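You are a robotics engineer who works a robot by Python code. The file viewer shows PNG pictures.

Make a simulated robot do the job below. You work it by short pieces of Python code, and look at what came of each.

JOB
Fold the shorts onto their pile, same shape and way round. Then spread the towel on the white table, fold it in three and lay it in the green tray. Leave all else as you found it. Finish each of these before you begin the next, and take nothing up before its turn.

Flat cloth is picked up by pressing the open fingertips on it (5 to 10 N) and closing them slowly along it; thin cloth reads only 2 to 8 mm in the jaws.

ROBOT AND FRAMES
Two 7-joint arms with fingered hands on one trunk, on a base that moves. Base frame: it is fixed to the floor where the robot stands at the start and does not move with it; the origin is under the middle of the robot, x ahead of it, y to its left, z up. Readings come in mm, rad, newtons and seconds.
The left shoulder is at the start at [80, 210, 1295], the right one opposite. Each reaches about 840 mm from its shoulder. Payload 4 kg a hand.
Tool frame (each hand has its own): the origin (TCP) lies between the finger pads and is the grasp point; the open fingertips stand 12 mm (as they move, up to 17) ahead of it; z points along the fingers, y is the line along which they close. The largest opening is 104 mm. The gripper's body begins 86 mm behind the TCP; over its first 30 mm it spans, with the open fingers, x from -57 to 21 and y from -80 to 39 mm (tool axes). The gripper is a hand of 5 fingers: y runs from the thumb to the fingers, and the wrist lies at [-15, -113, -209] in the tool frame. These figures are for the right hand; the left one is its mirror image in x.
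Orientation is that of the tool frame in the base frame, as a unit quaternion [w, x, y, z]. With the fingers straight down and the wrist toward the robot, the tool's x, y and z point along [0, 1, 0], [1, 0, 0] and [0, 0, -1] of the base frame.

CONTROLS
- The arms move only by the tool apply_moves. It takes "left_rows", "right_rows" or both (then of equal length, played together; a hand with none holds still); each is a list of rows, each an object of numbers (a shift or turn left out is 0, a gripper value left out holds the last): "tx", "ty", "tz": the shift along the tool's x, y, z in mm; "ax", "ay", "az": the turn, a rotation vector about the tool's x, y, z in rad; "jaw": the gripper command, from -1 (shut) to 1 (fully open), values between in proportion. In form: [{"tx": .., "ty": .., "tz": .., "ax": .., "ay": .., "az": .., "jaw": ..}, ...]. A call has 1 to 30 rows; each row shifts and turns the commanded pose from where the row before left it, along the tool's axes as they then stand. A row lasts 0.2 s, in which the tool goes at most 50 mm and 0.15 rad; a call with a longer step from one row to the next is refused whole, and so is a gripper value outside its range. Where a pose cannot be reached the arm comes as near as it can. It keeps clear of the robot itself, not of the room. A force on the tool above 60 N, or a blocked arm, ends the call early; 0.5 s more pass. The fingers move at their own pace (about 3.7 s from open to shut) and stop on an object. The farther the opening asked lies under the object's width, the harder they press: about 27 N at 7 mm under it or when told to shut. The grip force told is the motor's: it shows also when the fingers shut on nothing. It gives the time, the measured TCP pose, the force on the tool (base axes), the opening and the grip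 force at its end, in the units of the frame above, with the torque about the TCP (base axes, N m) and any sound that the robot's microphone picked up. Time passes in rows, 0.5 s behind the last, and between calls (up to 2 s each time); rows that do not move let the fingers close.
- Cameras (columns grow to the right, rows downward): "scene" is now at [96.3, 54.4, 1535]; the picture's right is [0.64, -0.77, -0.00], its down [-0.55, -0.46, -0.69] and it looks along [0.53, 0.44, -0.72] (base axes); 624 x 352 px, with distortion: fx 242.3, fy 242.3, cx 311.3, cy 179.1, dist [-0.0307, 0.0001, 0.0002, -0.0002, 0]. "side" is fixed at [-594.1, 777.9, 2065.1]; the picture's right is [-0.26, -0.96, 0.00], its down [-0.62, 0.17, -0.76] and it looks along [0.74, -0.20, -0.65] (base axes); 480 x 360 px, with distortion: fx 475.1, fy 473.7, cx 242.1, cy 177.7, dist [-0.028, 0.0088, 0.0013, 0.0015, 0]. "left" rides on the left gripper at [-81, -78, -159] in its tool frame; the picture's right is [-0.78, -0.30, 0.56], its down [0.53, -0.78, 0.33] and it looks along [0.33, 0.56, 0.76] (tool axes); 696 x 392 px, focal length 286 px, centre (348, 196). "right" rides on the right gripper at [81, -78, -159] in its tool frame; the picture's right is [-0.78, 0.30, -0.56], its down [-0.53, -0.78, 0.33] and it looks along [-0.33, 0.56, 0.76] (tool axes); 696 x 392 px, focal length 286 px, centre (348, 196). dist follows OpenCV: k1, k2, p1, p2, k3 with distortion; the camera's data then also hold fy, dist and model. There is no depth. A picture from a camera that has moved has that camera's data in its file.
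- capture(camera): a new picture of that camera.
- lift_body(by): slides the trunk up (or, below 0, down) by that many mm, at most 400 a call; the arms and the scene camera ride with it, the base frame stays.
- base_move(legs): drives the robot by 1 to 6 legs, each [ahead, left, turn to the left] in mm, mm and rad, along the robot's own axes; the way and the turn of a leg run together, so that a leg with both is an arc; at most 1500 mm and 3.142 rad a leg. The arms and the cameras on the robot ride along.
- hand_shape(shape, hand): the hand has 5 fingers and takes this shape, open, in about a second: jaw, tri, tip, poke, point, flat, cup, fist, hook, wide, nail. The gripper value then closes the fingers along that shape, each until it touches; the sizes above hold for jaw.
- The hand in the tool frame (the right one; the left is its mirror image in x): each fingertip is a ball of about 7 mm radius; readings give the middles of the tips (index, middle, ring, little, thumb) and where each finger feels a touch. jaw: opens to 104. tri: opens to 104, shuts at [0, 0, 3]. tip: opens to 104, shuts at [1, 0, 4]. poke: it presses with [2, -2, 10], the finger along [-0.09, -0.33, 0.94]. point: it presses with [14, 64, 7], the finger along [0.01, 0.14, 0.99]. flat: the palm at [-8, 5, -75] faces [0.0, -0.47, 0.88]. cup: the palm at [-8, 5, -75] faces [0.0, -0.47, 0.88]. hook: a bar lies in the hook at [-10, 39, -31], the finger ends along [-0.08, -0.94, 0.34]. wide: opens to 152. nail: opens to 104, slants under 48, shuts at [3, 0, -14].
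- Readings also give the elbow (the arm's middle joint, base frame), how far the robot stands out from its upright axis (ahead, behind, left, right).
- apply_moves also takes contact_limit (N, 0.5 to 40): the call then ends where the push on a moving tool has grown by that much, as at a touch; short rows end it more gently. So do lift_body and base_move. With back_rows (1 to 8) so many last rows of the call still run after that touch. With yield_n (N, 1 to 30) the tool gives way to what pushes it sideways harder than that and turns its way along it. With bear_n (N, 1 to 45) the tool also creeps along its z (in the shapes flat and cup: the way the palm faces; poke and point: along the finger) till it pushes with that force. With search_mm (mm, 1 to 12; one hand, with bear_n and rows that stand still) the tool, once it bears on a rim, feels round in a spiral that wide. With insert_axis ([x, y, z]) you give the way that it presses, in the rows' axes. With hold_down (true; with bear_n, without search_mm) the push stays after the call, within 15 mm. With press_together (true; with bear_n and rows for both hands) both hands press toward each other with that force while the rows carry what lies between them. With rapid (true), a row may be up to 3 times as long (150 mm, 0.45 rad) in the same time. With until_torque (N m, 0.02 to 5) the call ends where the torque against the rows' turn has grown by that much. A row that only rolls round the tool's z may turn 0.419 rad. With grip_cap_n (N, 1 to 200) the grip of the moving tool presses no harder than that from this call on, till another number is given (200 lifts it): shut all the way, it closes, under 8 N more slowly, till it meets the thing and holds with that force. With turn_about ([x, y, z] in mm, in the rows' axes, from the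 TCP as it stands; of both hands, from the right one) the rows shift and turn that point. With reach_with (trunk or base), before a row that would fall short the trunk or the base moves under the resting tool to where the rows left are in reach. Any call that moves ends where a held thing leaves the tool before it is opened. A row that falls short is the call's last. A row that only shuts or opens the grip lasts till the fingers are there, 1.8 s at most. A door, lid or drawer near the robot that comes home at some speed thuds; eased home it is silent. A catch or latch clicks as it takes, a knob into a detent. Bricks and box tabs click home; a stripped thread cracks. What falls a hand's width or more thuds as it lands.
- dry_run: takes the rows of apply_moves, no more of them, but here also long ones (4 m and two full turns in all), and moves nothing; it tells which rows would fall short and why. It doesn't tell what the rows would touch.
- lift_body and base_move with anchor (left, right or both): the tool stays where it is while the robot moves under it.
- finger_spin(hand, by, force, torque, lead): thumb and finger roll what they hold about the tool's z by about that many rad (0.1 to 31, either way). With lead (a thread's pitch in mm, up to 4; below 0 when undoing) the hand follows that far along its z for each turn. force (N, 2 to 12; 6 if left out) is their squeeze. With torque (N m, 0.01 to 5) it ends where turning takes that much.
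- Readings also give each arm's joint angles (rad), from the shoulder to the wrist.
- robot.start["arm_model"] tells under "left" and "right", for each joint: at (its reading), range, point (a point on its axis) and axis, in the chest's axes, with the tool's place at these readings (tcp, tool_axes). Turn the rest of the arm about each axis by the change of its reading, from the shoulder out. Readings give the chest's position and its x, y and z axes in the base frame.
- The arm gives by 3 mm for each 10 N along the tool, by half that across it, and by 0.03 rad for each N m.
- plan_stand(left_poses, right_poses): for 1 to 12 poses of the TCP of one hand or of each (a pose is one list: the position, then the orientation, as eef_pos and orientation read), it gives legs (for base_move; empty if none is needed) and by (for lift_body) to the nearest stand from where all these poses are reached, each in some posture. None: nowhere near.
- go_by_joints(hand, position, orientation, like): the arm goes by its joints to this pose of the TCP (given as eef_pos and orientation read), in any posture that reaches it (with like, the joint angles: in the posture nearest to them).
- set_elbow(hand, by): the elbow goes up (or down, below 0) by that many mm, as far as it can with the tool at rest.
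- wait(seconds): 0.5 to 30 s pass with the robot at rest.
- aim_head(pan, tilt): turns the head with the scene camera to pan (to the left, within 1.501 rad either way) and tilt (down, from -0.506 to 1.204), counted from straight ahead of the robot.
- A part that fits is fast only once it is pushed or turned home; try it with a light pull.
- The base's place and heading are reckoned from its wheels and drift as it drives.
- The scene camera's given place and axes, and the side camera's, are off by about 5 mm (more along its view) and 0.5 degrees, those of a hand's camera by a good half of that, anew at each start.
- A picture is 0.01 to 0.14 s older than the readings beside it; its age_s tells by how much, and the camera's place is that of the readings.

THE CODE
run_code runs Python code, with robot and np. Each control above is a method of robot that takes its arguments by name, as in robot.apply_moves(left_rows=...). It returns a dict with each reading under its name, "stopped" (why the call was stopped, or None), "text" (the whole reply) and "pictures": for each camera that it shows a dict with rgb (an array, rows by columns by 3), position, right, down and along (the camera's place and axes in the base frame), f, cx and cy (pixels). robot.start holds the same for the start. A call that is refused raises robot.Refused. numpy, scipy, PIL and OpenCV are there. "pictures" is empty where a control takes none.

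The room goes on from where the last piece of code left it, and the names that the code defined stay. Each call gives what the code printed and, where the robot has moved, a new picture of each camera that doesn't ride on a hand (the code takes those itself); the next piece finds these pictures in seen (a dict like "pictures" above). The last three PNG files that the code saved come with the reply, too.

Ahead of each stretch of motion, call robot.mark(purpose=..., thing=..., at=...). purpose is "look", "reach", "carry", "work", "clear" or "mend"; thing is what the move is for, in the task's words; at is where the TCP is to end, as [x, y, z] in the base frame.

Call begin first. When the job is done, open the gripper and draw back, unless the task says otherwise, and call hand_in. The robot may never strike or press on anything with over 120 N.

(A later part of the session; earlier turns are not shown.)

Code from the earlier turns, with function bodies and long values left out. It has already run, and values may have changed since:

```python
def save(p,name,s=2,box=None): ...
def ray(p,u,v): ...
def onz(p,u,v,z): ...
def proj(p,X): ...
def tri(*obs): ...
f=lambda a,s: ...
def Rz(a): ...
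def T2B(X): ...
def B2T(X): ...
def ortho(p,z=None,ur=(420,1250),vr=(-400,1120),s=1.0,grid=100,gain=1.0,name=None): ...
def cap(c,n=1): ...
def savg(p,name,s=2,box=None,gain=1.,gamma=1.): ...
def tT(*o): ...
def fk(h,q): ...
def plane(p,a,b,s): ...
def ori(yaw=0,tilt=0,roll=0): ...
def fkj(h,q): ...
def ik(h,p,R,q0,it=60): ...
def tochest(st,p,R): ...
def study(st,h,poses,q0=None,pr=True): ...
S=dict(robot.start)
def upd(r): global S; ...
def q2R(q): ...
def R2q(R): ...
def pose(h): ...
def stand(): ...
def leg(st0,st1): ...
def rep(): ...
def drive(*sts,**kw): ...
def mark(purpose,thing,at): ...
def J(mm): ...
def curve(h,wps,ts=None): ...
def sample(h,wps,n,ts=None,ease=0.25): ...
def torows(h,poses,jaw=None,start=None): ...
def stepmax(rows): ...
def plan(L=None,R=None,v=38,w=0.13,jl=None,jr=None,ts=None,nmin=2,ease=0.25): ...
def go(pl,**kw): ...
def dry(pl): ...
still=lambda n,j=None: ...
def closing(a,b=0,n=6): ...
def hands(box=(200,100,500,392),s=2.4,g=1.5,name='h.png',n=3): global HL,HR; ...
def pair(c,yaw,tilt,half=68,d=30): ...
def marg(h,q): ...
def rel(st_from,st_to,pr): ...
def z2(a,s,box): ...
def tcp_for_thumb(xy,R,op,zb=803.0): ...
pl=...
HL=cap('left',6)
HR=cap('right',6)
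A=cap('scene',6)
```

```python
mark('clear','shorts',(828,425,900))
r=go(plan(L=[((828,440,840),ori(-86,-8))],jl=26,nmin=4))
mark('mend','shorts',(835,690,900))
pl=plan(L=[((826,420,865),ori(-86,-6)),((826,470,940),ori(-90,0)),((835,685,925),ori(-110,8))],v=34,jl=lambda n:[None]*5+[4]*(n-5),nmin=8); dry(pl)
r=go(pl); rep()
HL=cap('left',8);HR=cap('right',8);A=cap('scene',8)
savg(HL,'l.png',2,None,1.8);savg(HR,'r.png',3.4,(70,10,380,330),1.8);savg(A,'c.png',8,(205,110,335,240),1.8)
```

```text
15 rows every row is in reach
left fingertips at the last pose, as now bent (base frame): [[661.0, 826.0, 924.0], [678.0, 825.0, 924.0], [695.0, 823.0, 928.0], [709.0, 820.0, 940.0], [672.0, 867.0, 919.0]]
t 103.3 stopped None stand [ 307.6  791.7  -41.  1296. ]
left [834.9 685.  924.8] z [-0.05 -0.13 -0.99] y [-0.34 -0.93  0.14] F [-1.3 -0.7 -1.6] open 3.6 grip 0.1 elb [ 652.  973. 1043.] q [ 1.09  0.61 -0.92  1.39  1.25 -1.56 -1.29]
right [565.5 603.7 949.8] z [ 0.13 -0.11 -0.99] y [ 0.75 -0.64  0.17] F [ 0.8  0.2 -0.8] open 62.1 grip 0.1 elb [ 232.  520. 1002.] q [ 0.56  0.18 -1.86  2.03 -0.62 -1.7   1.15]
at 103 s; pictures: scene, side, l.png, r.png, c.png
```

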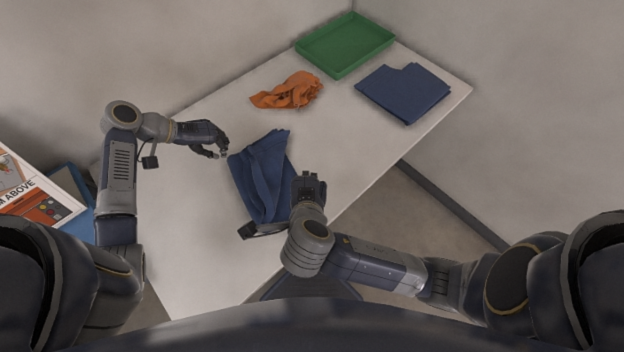

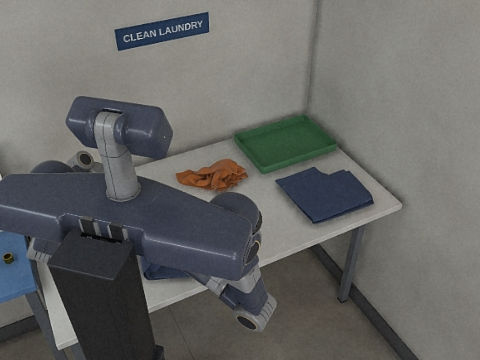

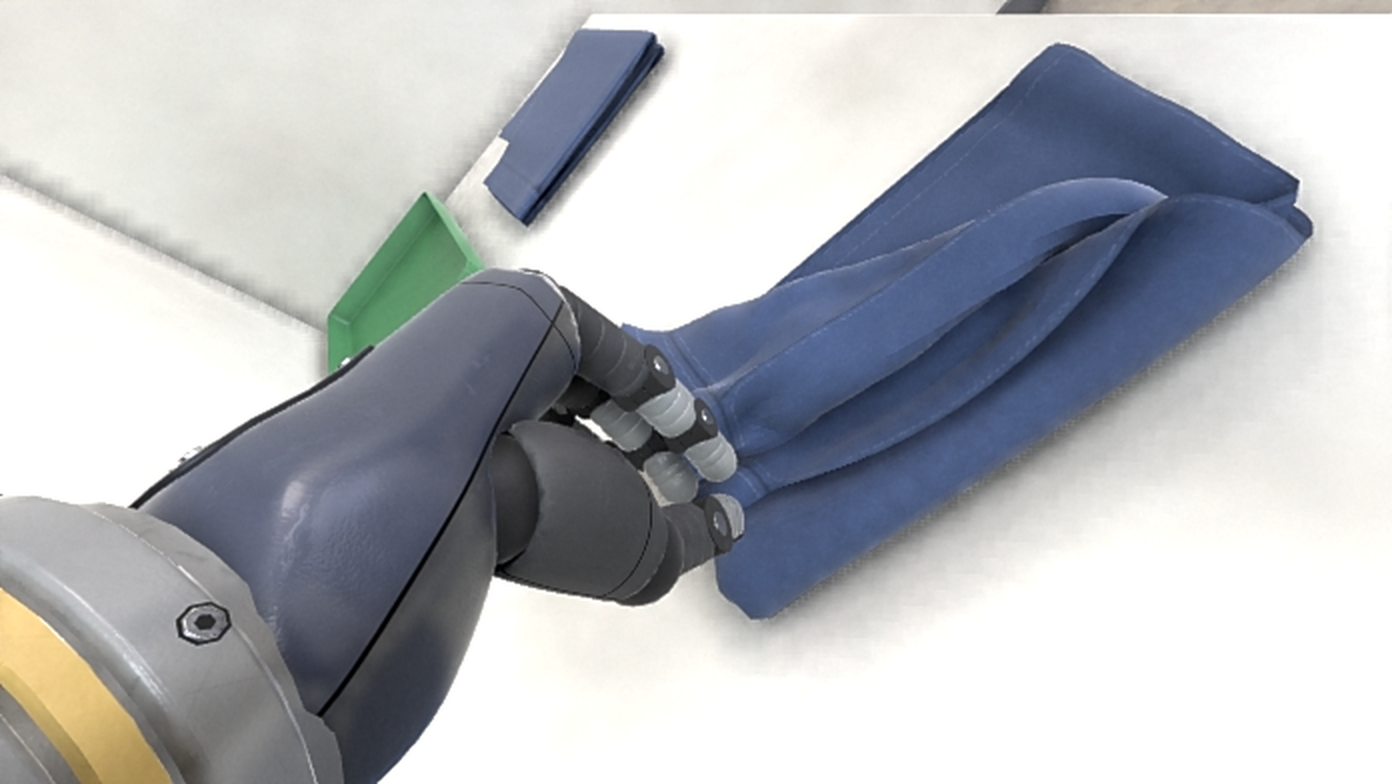

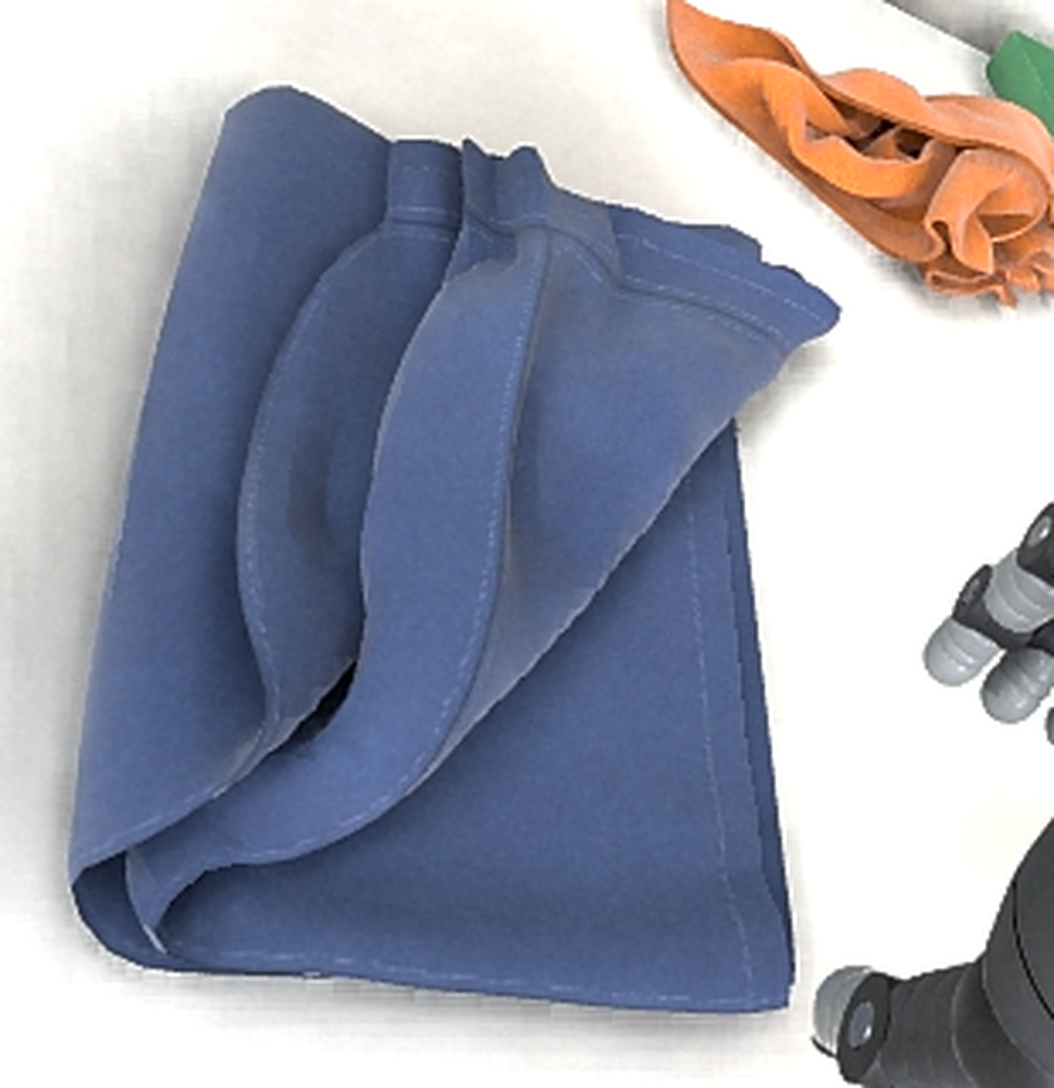

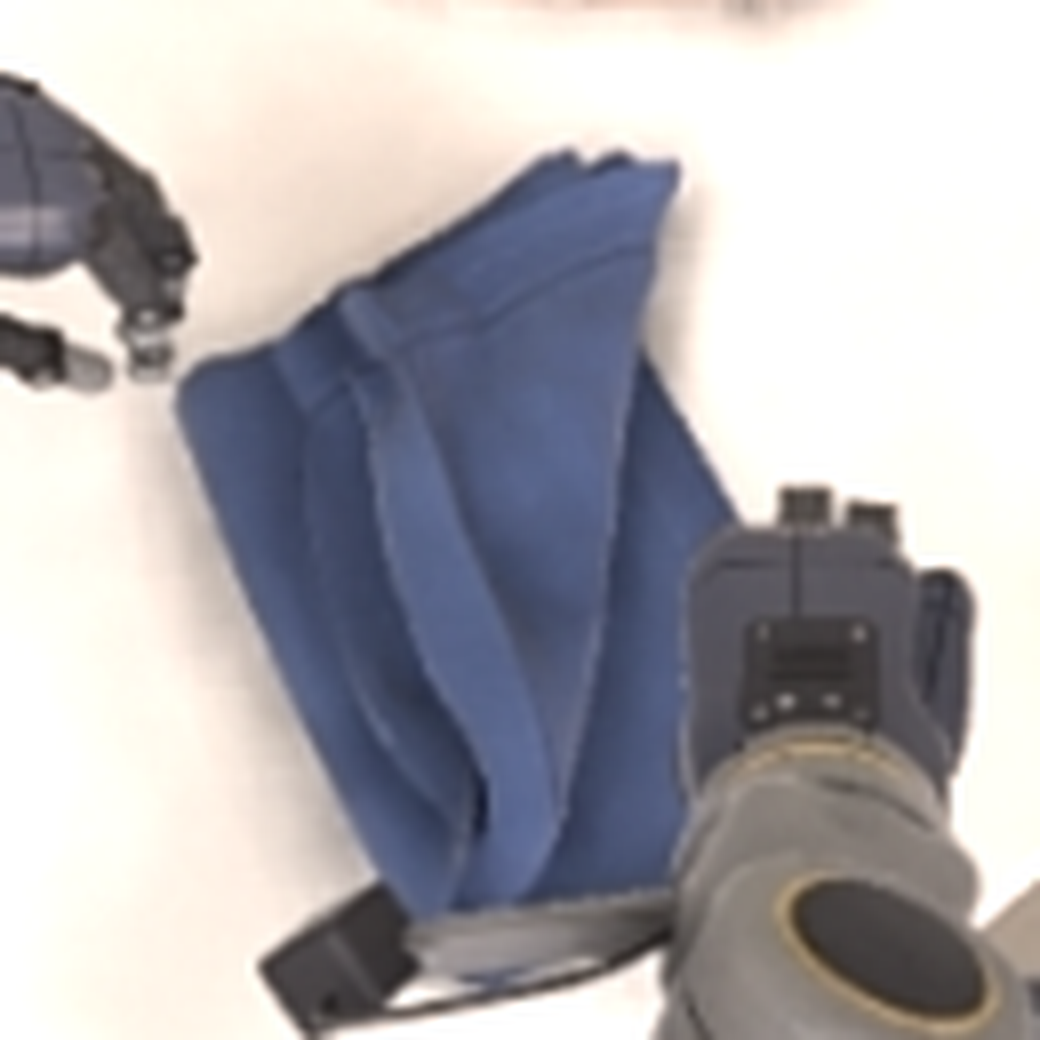

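```python
def polytri(p1,pts1,p2,pts2):
    P2=np.array(pts2,float); t=np.linspace(0,len(P2)-1,400); Q=np.stack([np.interp(t,np.arange(len(P2)),P2[:,i]) for i in(0,1)],1)
    rays=[ray(p2,*q) for q in Q]; out=[]
    for a in pts1:
        o,r1=ray(p1,*a); d=[]
        for o2,r2 in rays:
            n=np.cross(r1,r2); d.append(abs((o2-o)@n)/np.linalg.norm(n))
        i=int(np.argmin(d)); X,e=tT((p1,*a),(p2,*Q[i])); out.append((X,e[0]))
    return out
zr=lambda a:z2(a,3.4,(70,10)); zl=lambda a:f(a,2)
print('A seam',tT((HL,*zl((769,492))),(HR,*zr((385,222))))); print('B2 seam',tT((HL,*zl((737,458))),(HR,*zr((466,215))))); print('B1 seam',tT((HL,*zl((707,395))),(HR,*zr((545,226)))))
print('tip',tT((HL,*zl((624,326))),(HR,*zr((840,312)))))
for x in polytri(HR,[zr(a) for a in[(340,258),(295,320),(258,410),(238,520),(250,635),(270,715)]],HL,[zl(a) for a in[(769,492),(850,463),(930,425),(1010,375),(1070,315),(1115,258),(1140,215),(1180,196)]]): print('A edge',x)
for x in polytri(HR,[zr(a) for a in[(440,295),(400,360),(375,450),(360,550),(362,640),(335,720)]],HL,[zl(a) for a in[(737,458),(770,452),(850,395),(930,335),(1000,285),(1070,235),(1140,208),(1165,198)]]): print('B2 edge',x)
for x in polytri(HR,[zr(a) for a in[(535,300),(517,420),(503,550),(475,670),(430,765)]],HL,[zl(a) for a in[(707,395),(790,350),(880,290),(970,230),(1030,192),(1090,178),(1140,183)]]): print('B1 edge',x)
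for x in polytri(HR,[zr(a) for a in[(75,880),(110,857),(160,830),(215,795)]],HL,[zl(a) for a in[(1165,198),(1220,195),(1270,208),(1308,236)]]): print('hinge end',x)
for x in polytri(HR,[zr(a) for a in[(228,112),(255,92),(290,87),(340,115),(385,140)]],HL,[zl(a) for a in[(716,545),(720,590),(748,617),(768,616)]]): print('hinge centre',x)
```

```text
A seam (array([834., 632., 824.]), [0.4, 0.4])
B2 seam (array([833., 609., 835.]), [0.2, 0.2])
B1 seam (array([817., 588., 857.]), [4.4, 4.4])
tip (array([830., 441., 833.]), [1.0, 1.0])
A edge (array([808., 650., 829.]), 0.1)
A edge (array([778., 667., 830.]), 0.1)
A edge (array([743., 680., 830.]), 0.0)
A edge (array([704., 689., 835.]), 0.0)
A edge (array([664., 692., 847.]), 0.0)
A edge (array([643., 691., 848.]), 0.0)
B2 edge (array([802., 621., 827.]), 0.1)
B2 edge (array([757., 644., 842.]), 0.0)
B2 edge (array([719., 658., 848.]), 0.0)
B2 edge (array([687., 667., 848.]), 0.0)
B2 edge (array([664., 669., 843.]), 0.0)
B2 edge (array([645., 677., 838.]), 0.0)
B1 edge (array([776., 604., 858.]), 0.1)
B1 edge (array([729., 620., 855.]), 0.0)
B1 edge (array([686., 632., 851.]), 0.0)
B1 edge (array([650., 646., 849.]), 0.1)
B1 edge (array([630., 658., 838.]), 0.0)
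hinge end (array([621., 726., 822.]), 0.0)
hinge end (array([622., 720., 829.]), 0.0)
hinge end (array([624., 712., 836.]), 0.0)
hinge end (array([628., 702., 842.]), 0.0)
hinge centre (array([880., 670., 815.]), 0.0)
hinge centre (array([884., 663., 822.]), 0.0)
hinge centre (array([885., 654., 827.]), 0.0)
hinge centre (array([879., 640., 826.]), 0.0)
hinge centre (array([876., 626., 822.]), 1.4)
at 103 s; pictures: none, as the robot has not moved
```

```python
mark('mend','shorts',(610,490,828))
Rb=ori(-122,14)
pl=plan(L=[((818,684,850),Rb),((814,678,826),Rb),((790,646,823),Rb),((735,596,825),Rb)],R=[((530,595,955),None),((510,590,958),None),((490,585,960),None),((470,580,962),None)],ts=[.25,.42,.65,1],v=15); dry(pl)
r=go(pl); rep()
HL=cap('left',6);HR=cap('right',6);A=cap('scene',6)
savg(HL,'l.png',2,None,1.8);savg(HR,'r.png',3.4,(70,0,380,280),1.8);savg(A,'c.png',8,(205,110,335,240),1.8)
```

```text
23 rows every row is in reach
left fingertips at the last pose, as now bent (base frame): [[582.0, 732.0, 823.0], [598.0, 726.0, 823.0], [614.0, 720.0, 827.0], [628.0, 716.0, 840.0], [594.0, 747.0, 820.0]]
right fingertips at the last pose, as now bent (base frame): [[372.0, 654.0, 965.0], [364.0, 639.0, 965.0], [356.0, 625.0, 969.0], [347.0, 613.0, 980.0], [302.0, 685.0, 953.0]]
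t 108.3 stopped None stand [ 307.6  791.7  -41.  1295.9]
left [734.4 596.1 825.4] z [-0.13 -0.2  -0.97] y [-0.52 -0.82  0.24] F [1.  1.8 0.1] open 3.6 grip 0.0 elb [ 618.  936. 1019.] q [ 0.89  0.43 -1.02  1.21  1.26 -1.34 -1.54]
right [470.1 579.8 961.9] z [ 0.13 -0.11 -0.99] y [ 0.75 -0.64  0.17] F [ 1.  -0.6 -0.1] open 62.1 grip 0.0 elb [ 229.  404. 1053.] q [ 0.81  0.58 -2.46  2.32 -0.5  -1.94  1.55]
at 108 s; pictures: scene, side, l.png, r.png, c.png
```

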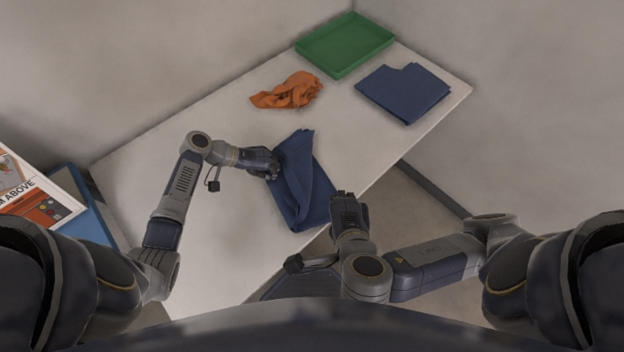

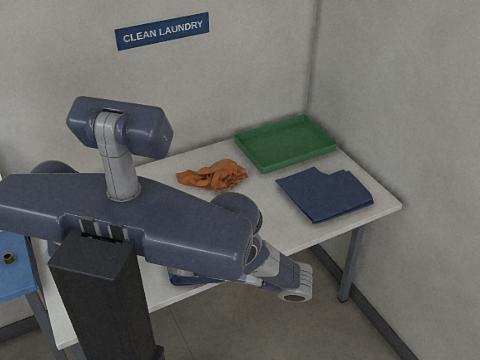

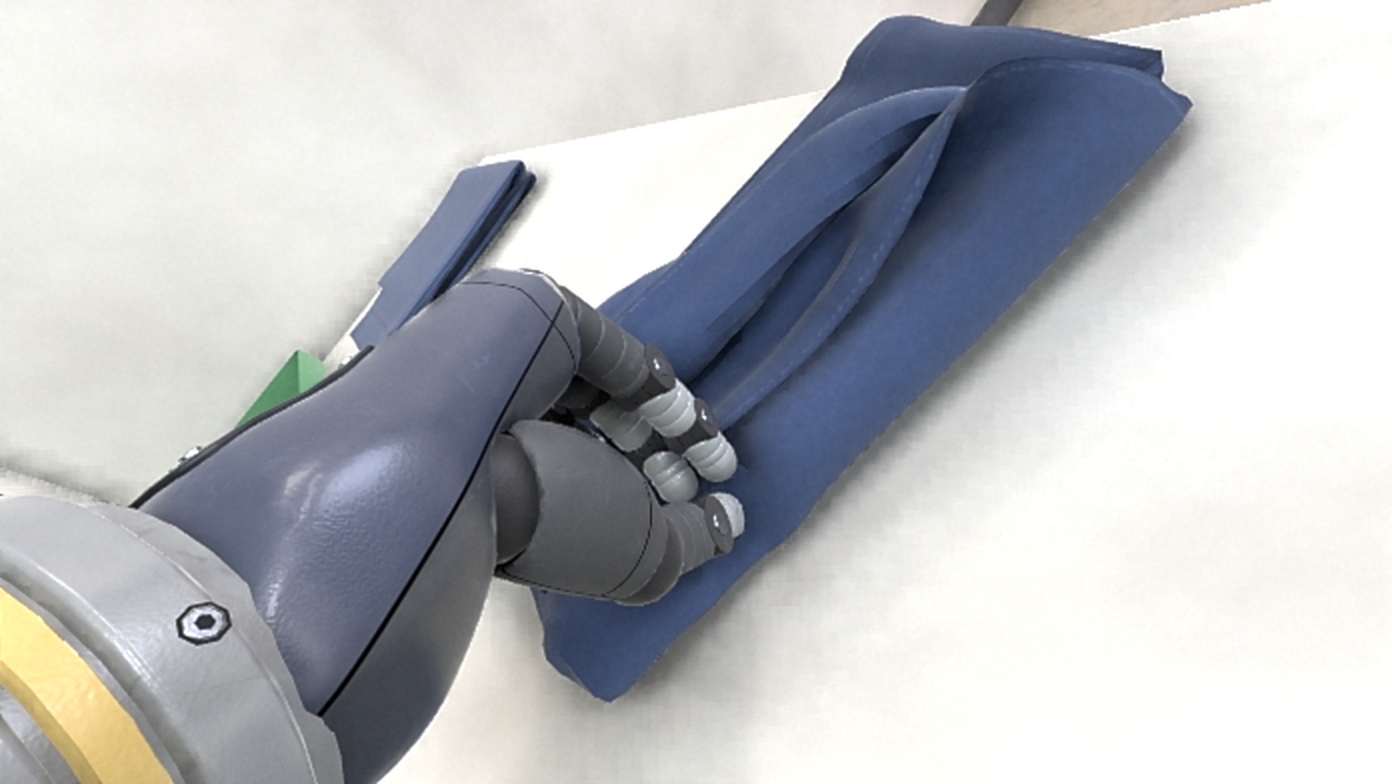

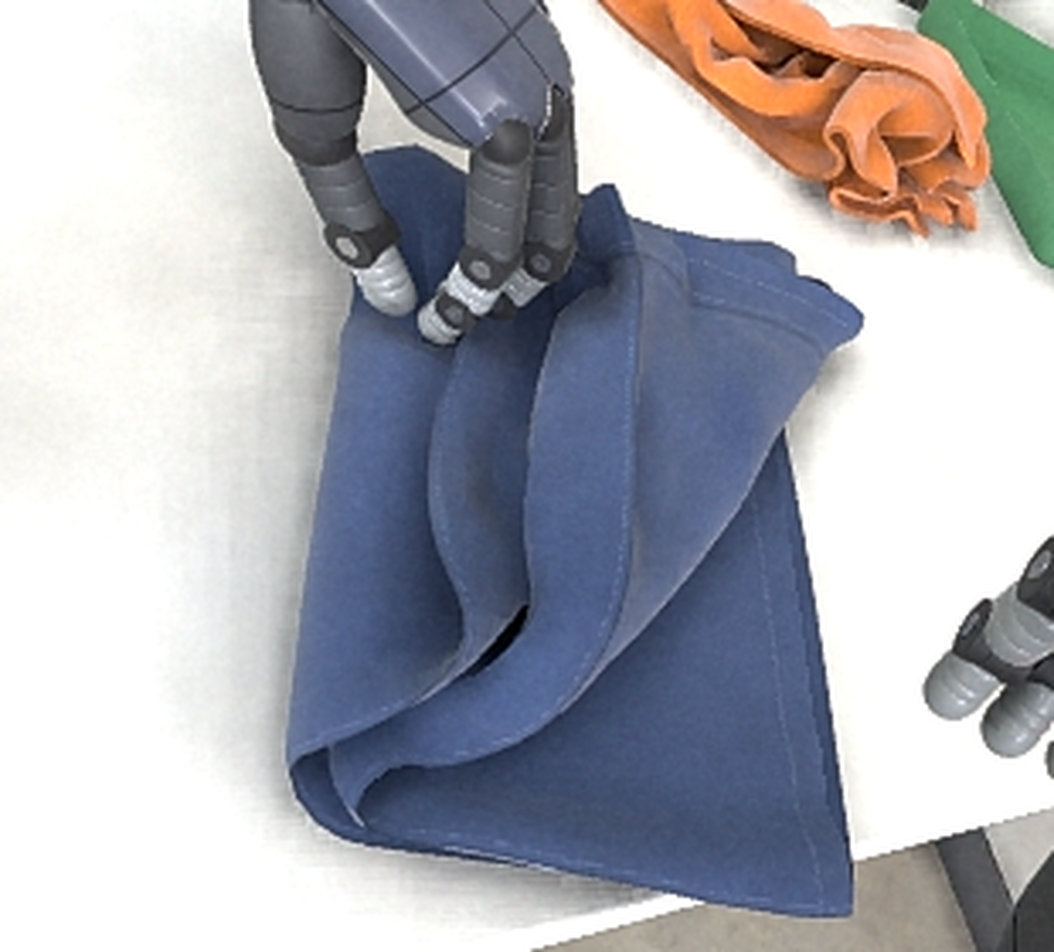

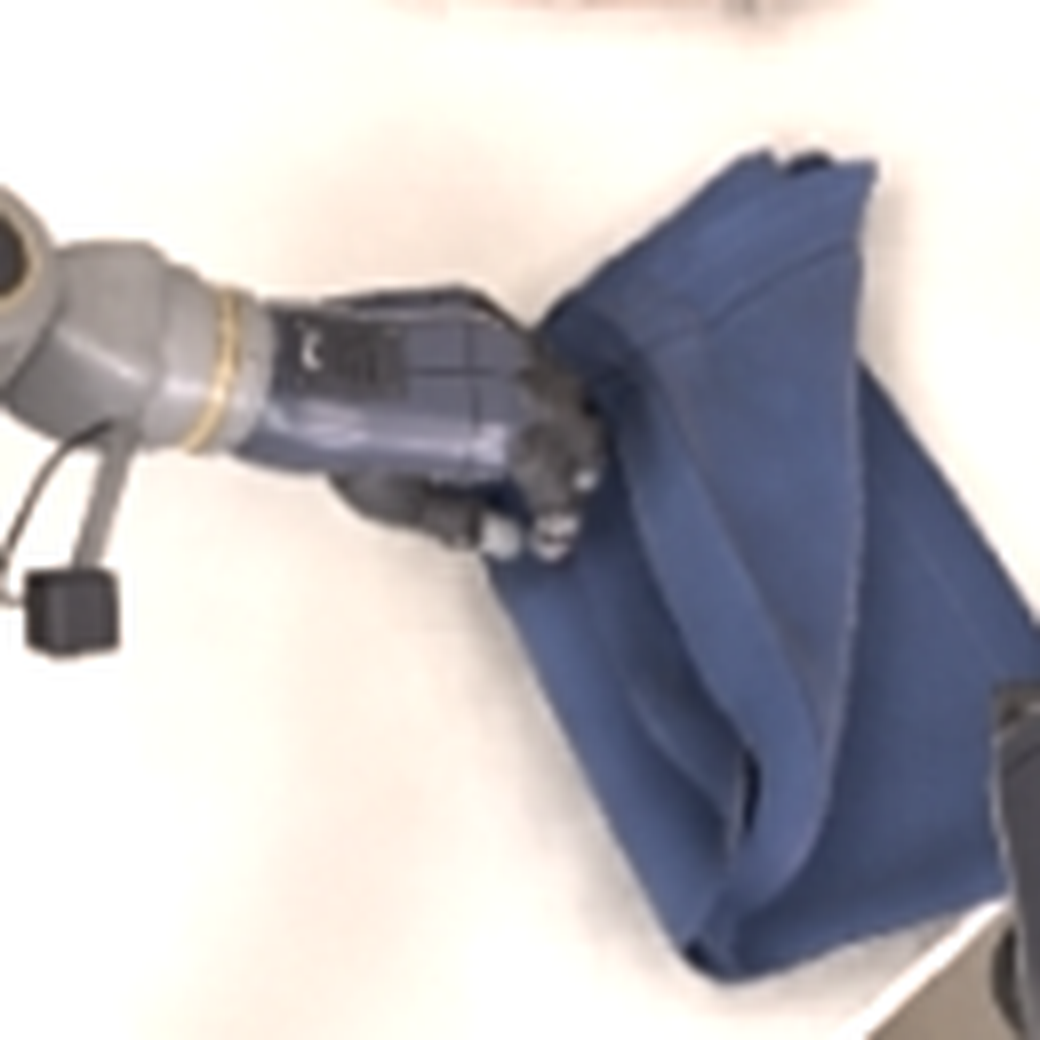

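```python
zr=lambda a:z2(a,3.4,(70,0))
for x in polytri(HR,[zr(a) for a in[(450,370),(432,430),(432,510),(455,580),(465,640)]],HL,[zl(a) for a in[(700,440),(730,422),(800,365),(860,300),(910,215),(950,110),(975,80)]]): print('A edge',x)
for x in polytri(HR,[zr(a) for a in[(552,330),(535,400),(526,480),(527,580)]],HL,[zl(a) for a in[(670,410),(695,385),(760,310),(810,235),(880,165),(940,110),(962,90)]]): print('B2 edge',x)
for x in polytri(HR,[zr(a) for a in[(638,330),(635,420),(630,550),(605,650)]],HL,[zl(a) for a in[(600,345),(680,262),(750,190),(820,130),(880,100),(930,88)]]): print('B1 edge',x)
for x in polytri(HR,[zr(a) for a in[(288,768),(320,745),(380,718),(440,680)]],HL,[zl(a) for a in[(975,80),(1030,60),(1100,62),(1160,80),(1190,105)]]): print('hinge end',x)
ortho(A,z=815,name='o1.png',ur=(400,950),vr=(250,800),s=2,grid=50,gain=1.7)
ortho(HR,z=808,name='o2.png',ur=(400,950),vr=(250,800),s=2,grid=50,gain=1.7)
print(S['left_fingertips'])
```

```text
A edge (array([698., 593., 828.]), 0.1)
A edge (array([670., 604., 829.]), 0.0)
A edge (array([633., 612., 836.]), 0.0)
A edge (array([600., 615., 850.]), 0.0)
A edge (array([581., 616., 849.]), 0.8)
B2 edge (array([717., 557., 833.]), 3.6)
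B2 edge (array([687., 567., 832.]), 0.0)
B2 edge (array([642., 584., 843.]), 0.0)
B2 edge (array([605., 591., 841.]), 0.0)
B1 edge (array([706., 533., 856.]), 0.0)
B1 edge (array([662., 546., 857.]), 0.0)
B1 edge (array([609., 561., 854.]), 0.0)
B1 edge (array([577., 574., 845.]), 0.0)
hinge end (array([560., 657., 817.]), 0.0)
hinge end (array([562., 651., 827.]), 0.0)
hinge end (array([564., 638., 837.]), 0.0)
hinge end (array([570., 624., 845.]), 0.0)
[[-6.3, 8.6, 4.3], [11.1, 8.8, 3.4], [28.5, 9.8, -0.2], [43.2, 12.3, -12.2], [-0.4, -9.6, 3.0]]
at 108 s; pictures: o1.png, o2.png
```

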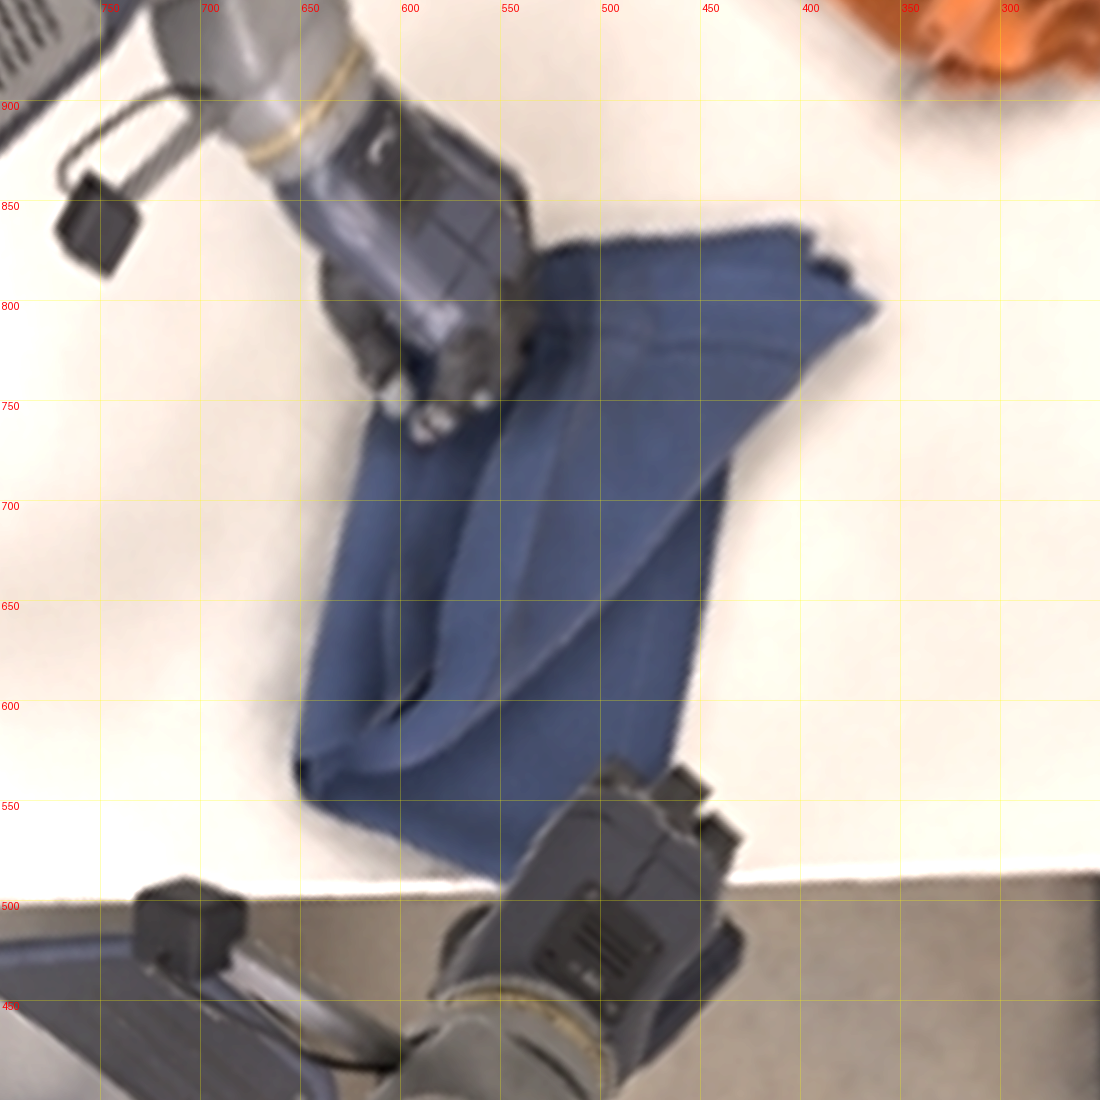

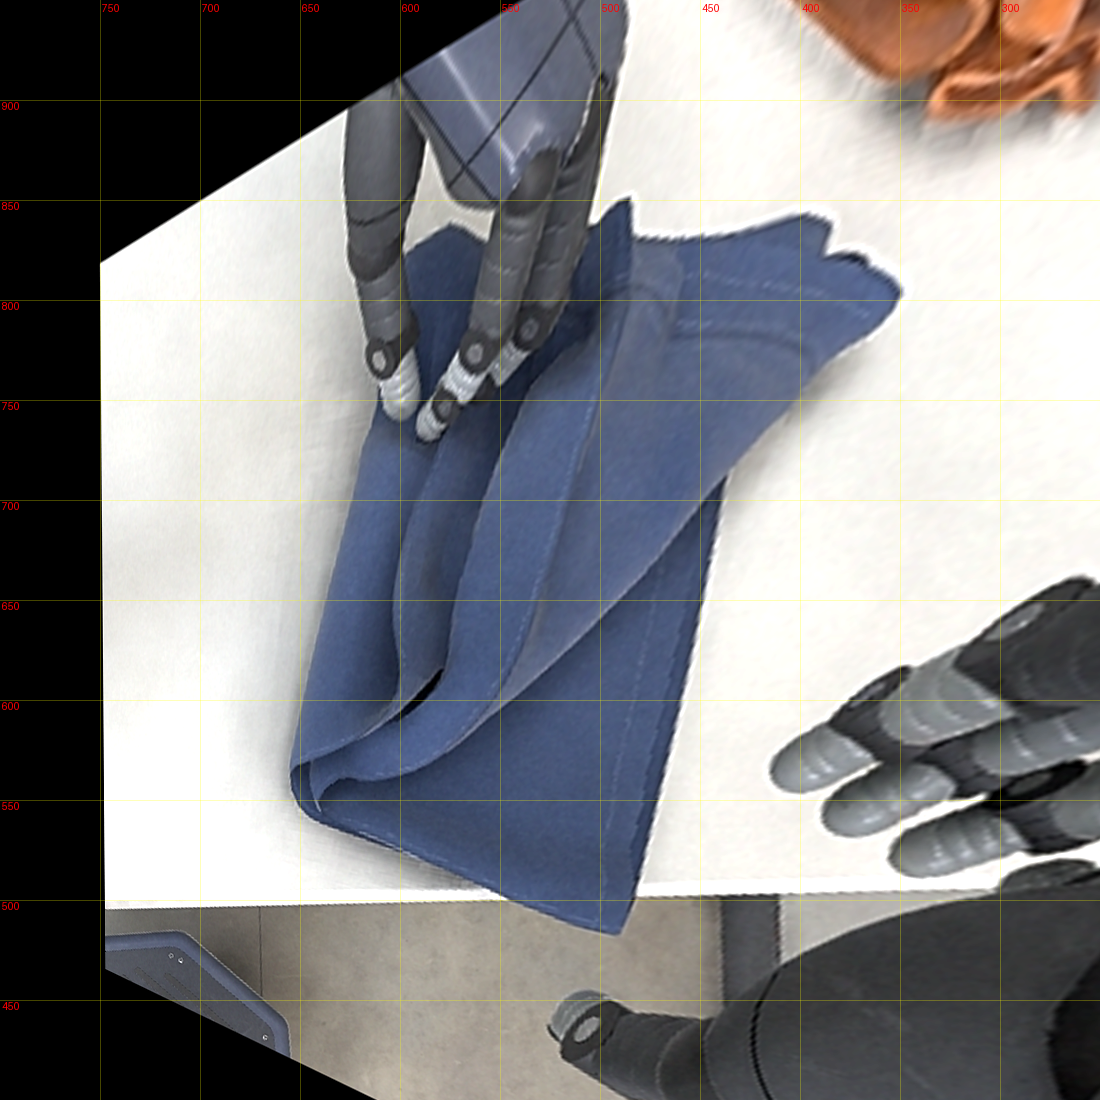

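```python
Rb=ori(-120,5)
mark('mend','shorts',(744,533,824))
pl=plan(L=[((737,594,850),ori(-121,11)),((742,560,880),ori(-120,6)),((744,534,872),Rb),((744,533,838),Rb)],v=18,jl=lambda n:[None]*2+[46]*(n-2),nmin=8)
r=go(pl); rep(); print(S['left_fingertips'])
HL=cap('left',6);HR=cap('right',6)
savg(HL,'l.png',3.2,(260,40,620,392),2);savg(HR,'r.png',4.5,(130,0,380,220),2)
```

```text
t 110.7 stopped None stand [ 307.6  791.7  -41.  1295.5]
left [744.4 533.2 837.8] z [-0.05 -0.08 -1.  ] y [-0.5  -0.86  0.09] F [-1.6 -0.7  1.5] open 44.9 grip 0.0 elb [ 668.  899. 1041.] q [ 0.61  0.6  -1.02  1.15  1.19 -1.2  -1.25]
right [470.1 579.4 961.9] z [ 0.13 -0.11 -0.99] y [ 0.75 -0.64  0.17] F [ 1.1 -0.7  0.1] open 62.1 grip 0.1 elb [ 230.  405. 1052.] q [ 0.81  0.58 -2.46  2.32 -0.5  -1.94  1.55]
[[-5.8, 30.7, 3.9], [11.0, 29.5, 3.9], [28.5, 29.8, 0.5], [43.2, 31.7, -11.3], [0.2, -31.3, 3.0]]
at 111 s; pictures: scene, side, l.png, r.png
```

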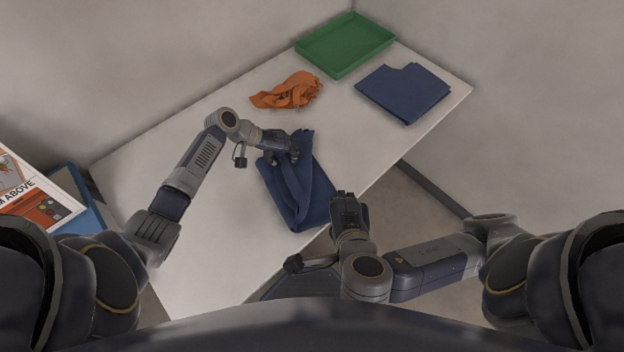

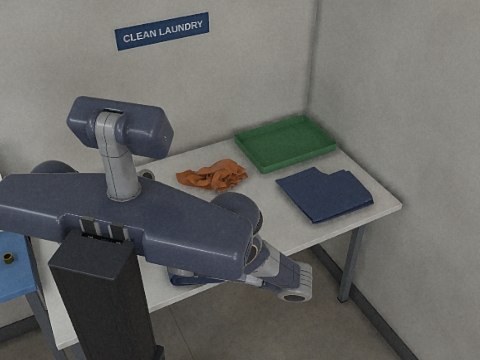

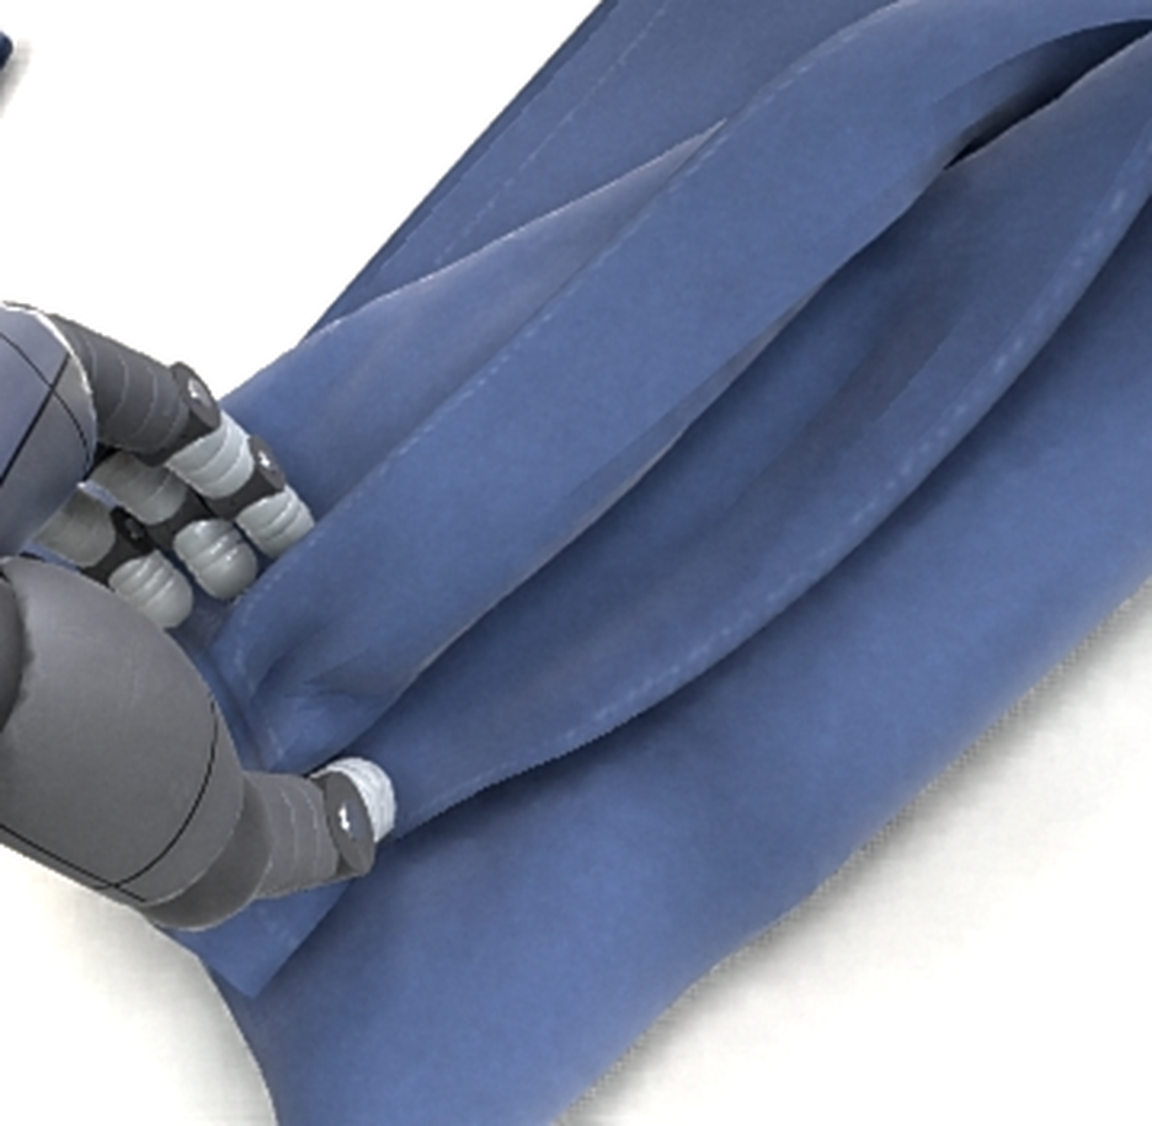

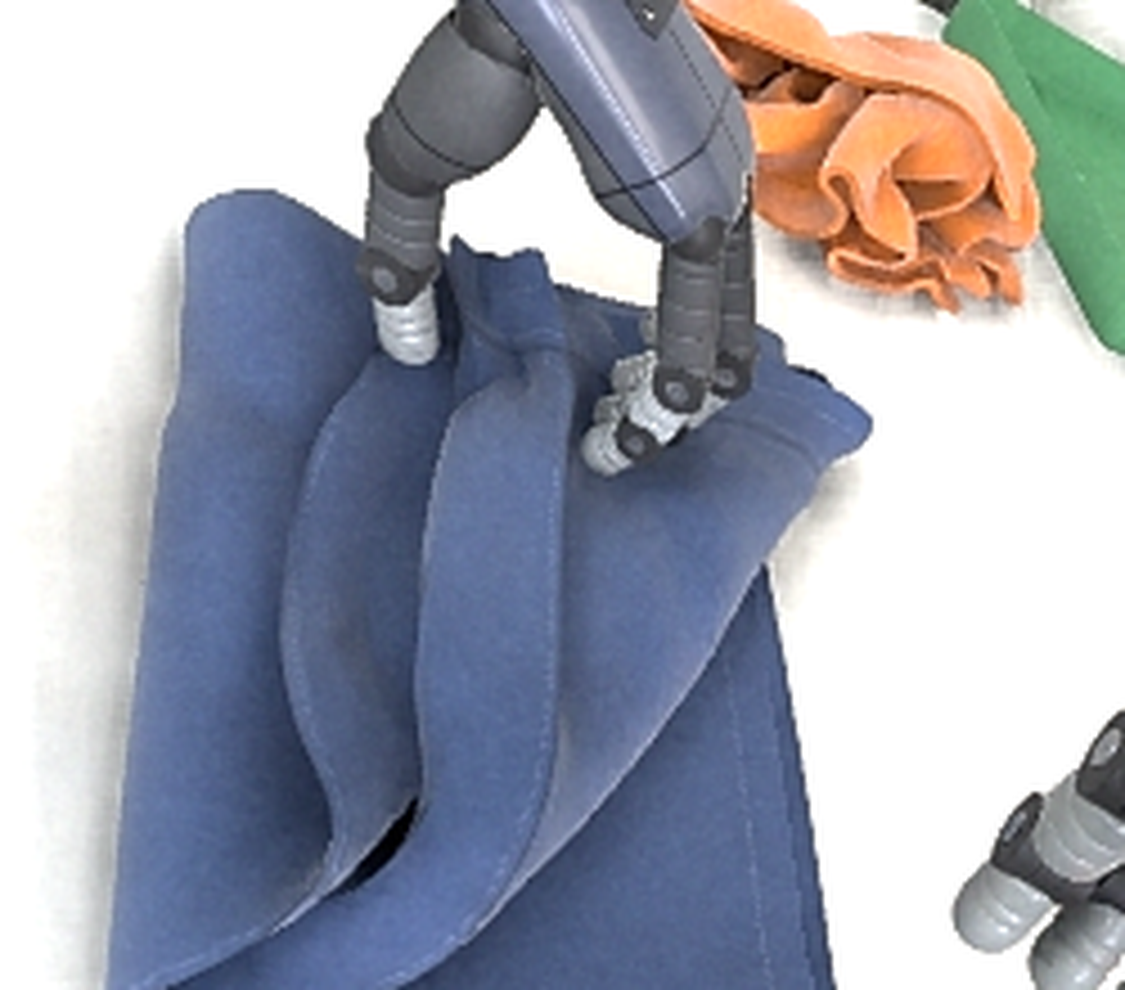

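```python
r=go(plan(L=[((743,532,828),Rb)],v=6))
r=upd(robot.apply_moves(left_rows=still(6)+closing(45,0,4),bear_n=6)); rep()
r=go(plan(L=[((738,527,862),ori(-120,3))],v=8)); rep()
HL=cap('left',6);HR=cap('right',6)
savg(HL,'l.png',3.2,(260,40,696,392),2);savg(HR,'r.png',3.6,(130,0,400,290),2)
```

```text
t 115.1 stopped None stand [ 307.6  791.7  -41.  1295.6]
left [742.1 531.  822.4] z [-0.04 -0.07 -1.  ] y [-0.5  -0.86  0.08] F [-1.1 -0.1  5.2] open 8.3 grip 26.9 elb [ 665.  896. 1040.] q [ 0.58  0.58 -1.02  1.1   1.19 -1.17 -1.28]
right [469.8 579.3 961.9] z [ 0.13 -0.11 -0.99] y [ 0.75 -0.64  0.17] F [ 1.  -0.7  0.1] open 62.1 grip 0.0 elb [ 229.  404. 1053.] q [ 0.81  0.58 -2.46  2.32 -0.5  -1.94  1.55]
t 116.7 stopped None stand [ 307.6  791.7  -41.  1295.5]
left [738.3 527.6 859.6] z [-0.02 -0.05 -1.  ] y [-0.5  -0.87  0.05] F [ 0.6 -0.2 -0.9] open 4.8 grip 27.3 elb [ 672.  896. 1044.] q [ 0.59  0.61 -1.02  1.23  1.13 -1.24 -1.14]
right [469.9 579.5 962. ] z [ 0.13 -0.11 -0.99] y [ 0.75 -0.64  0.17] F [ 1.1 -0.7  0.1] open 62.1 grip 0.0 elb [ 230.  405. 1052.] q [ 0.81  0.58 -2.46  2.32 -0.5  -1.94  1.55]
at 117 s; pictures: scene, side, l.png, r.png
```

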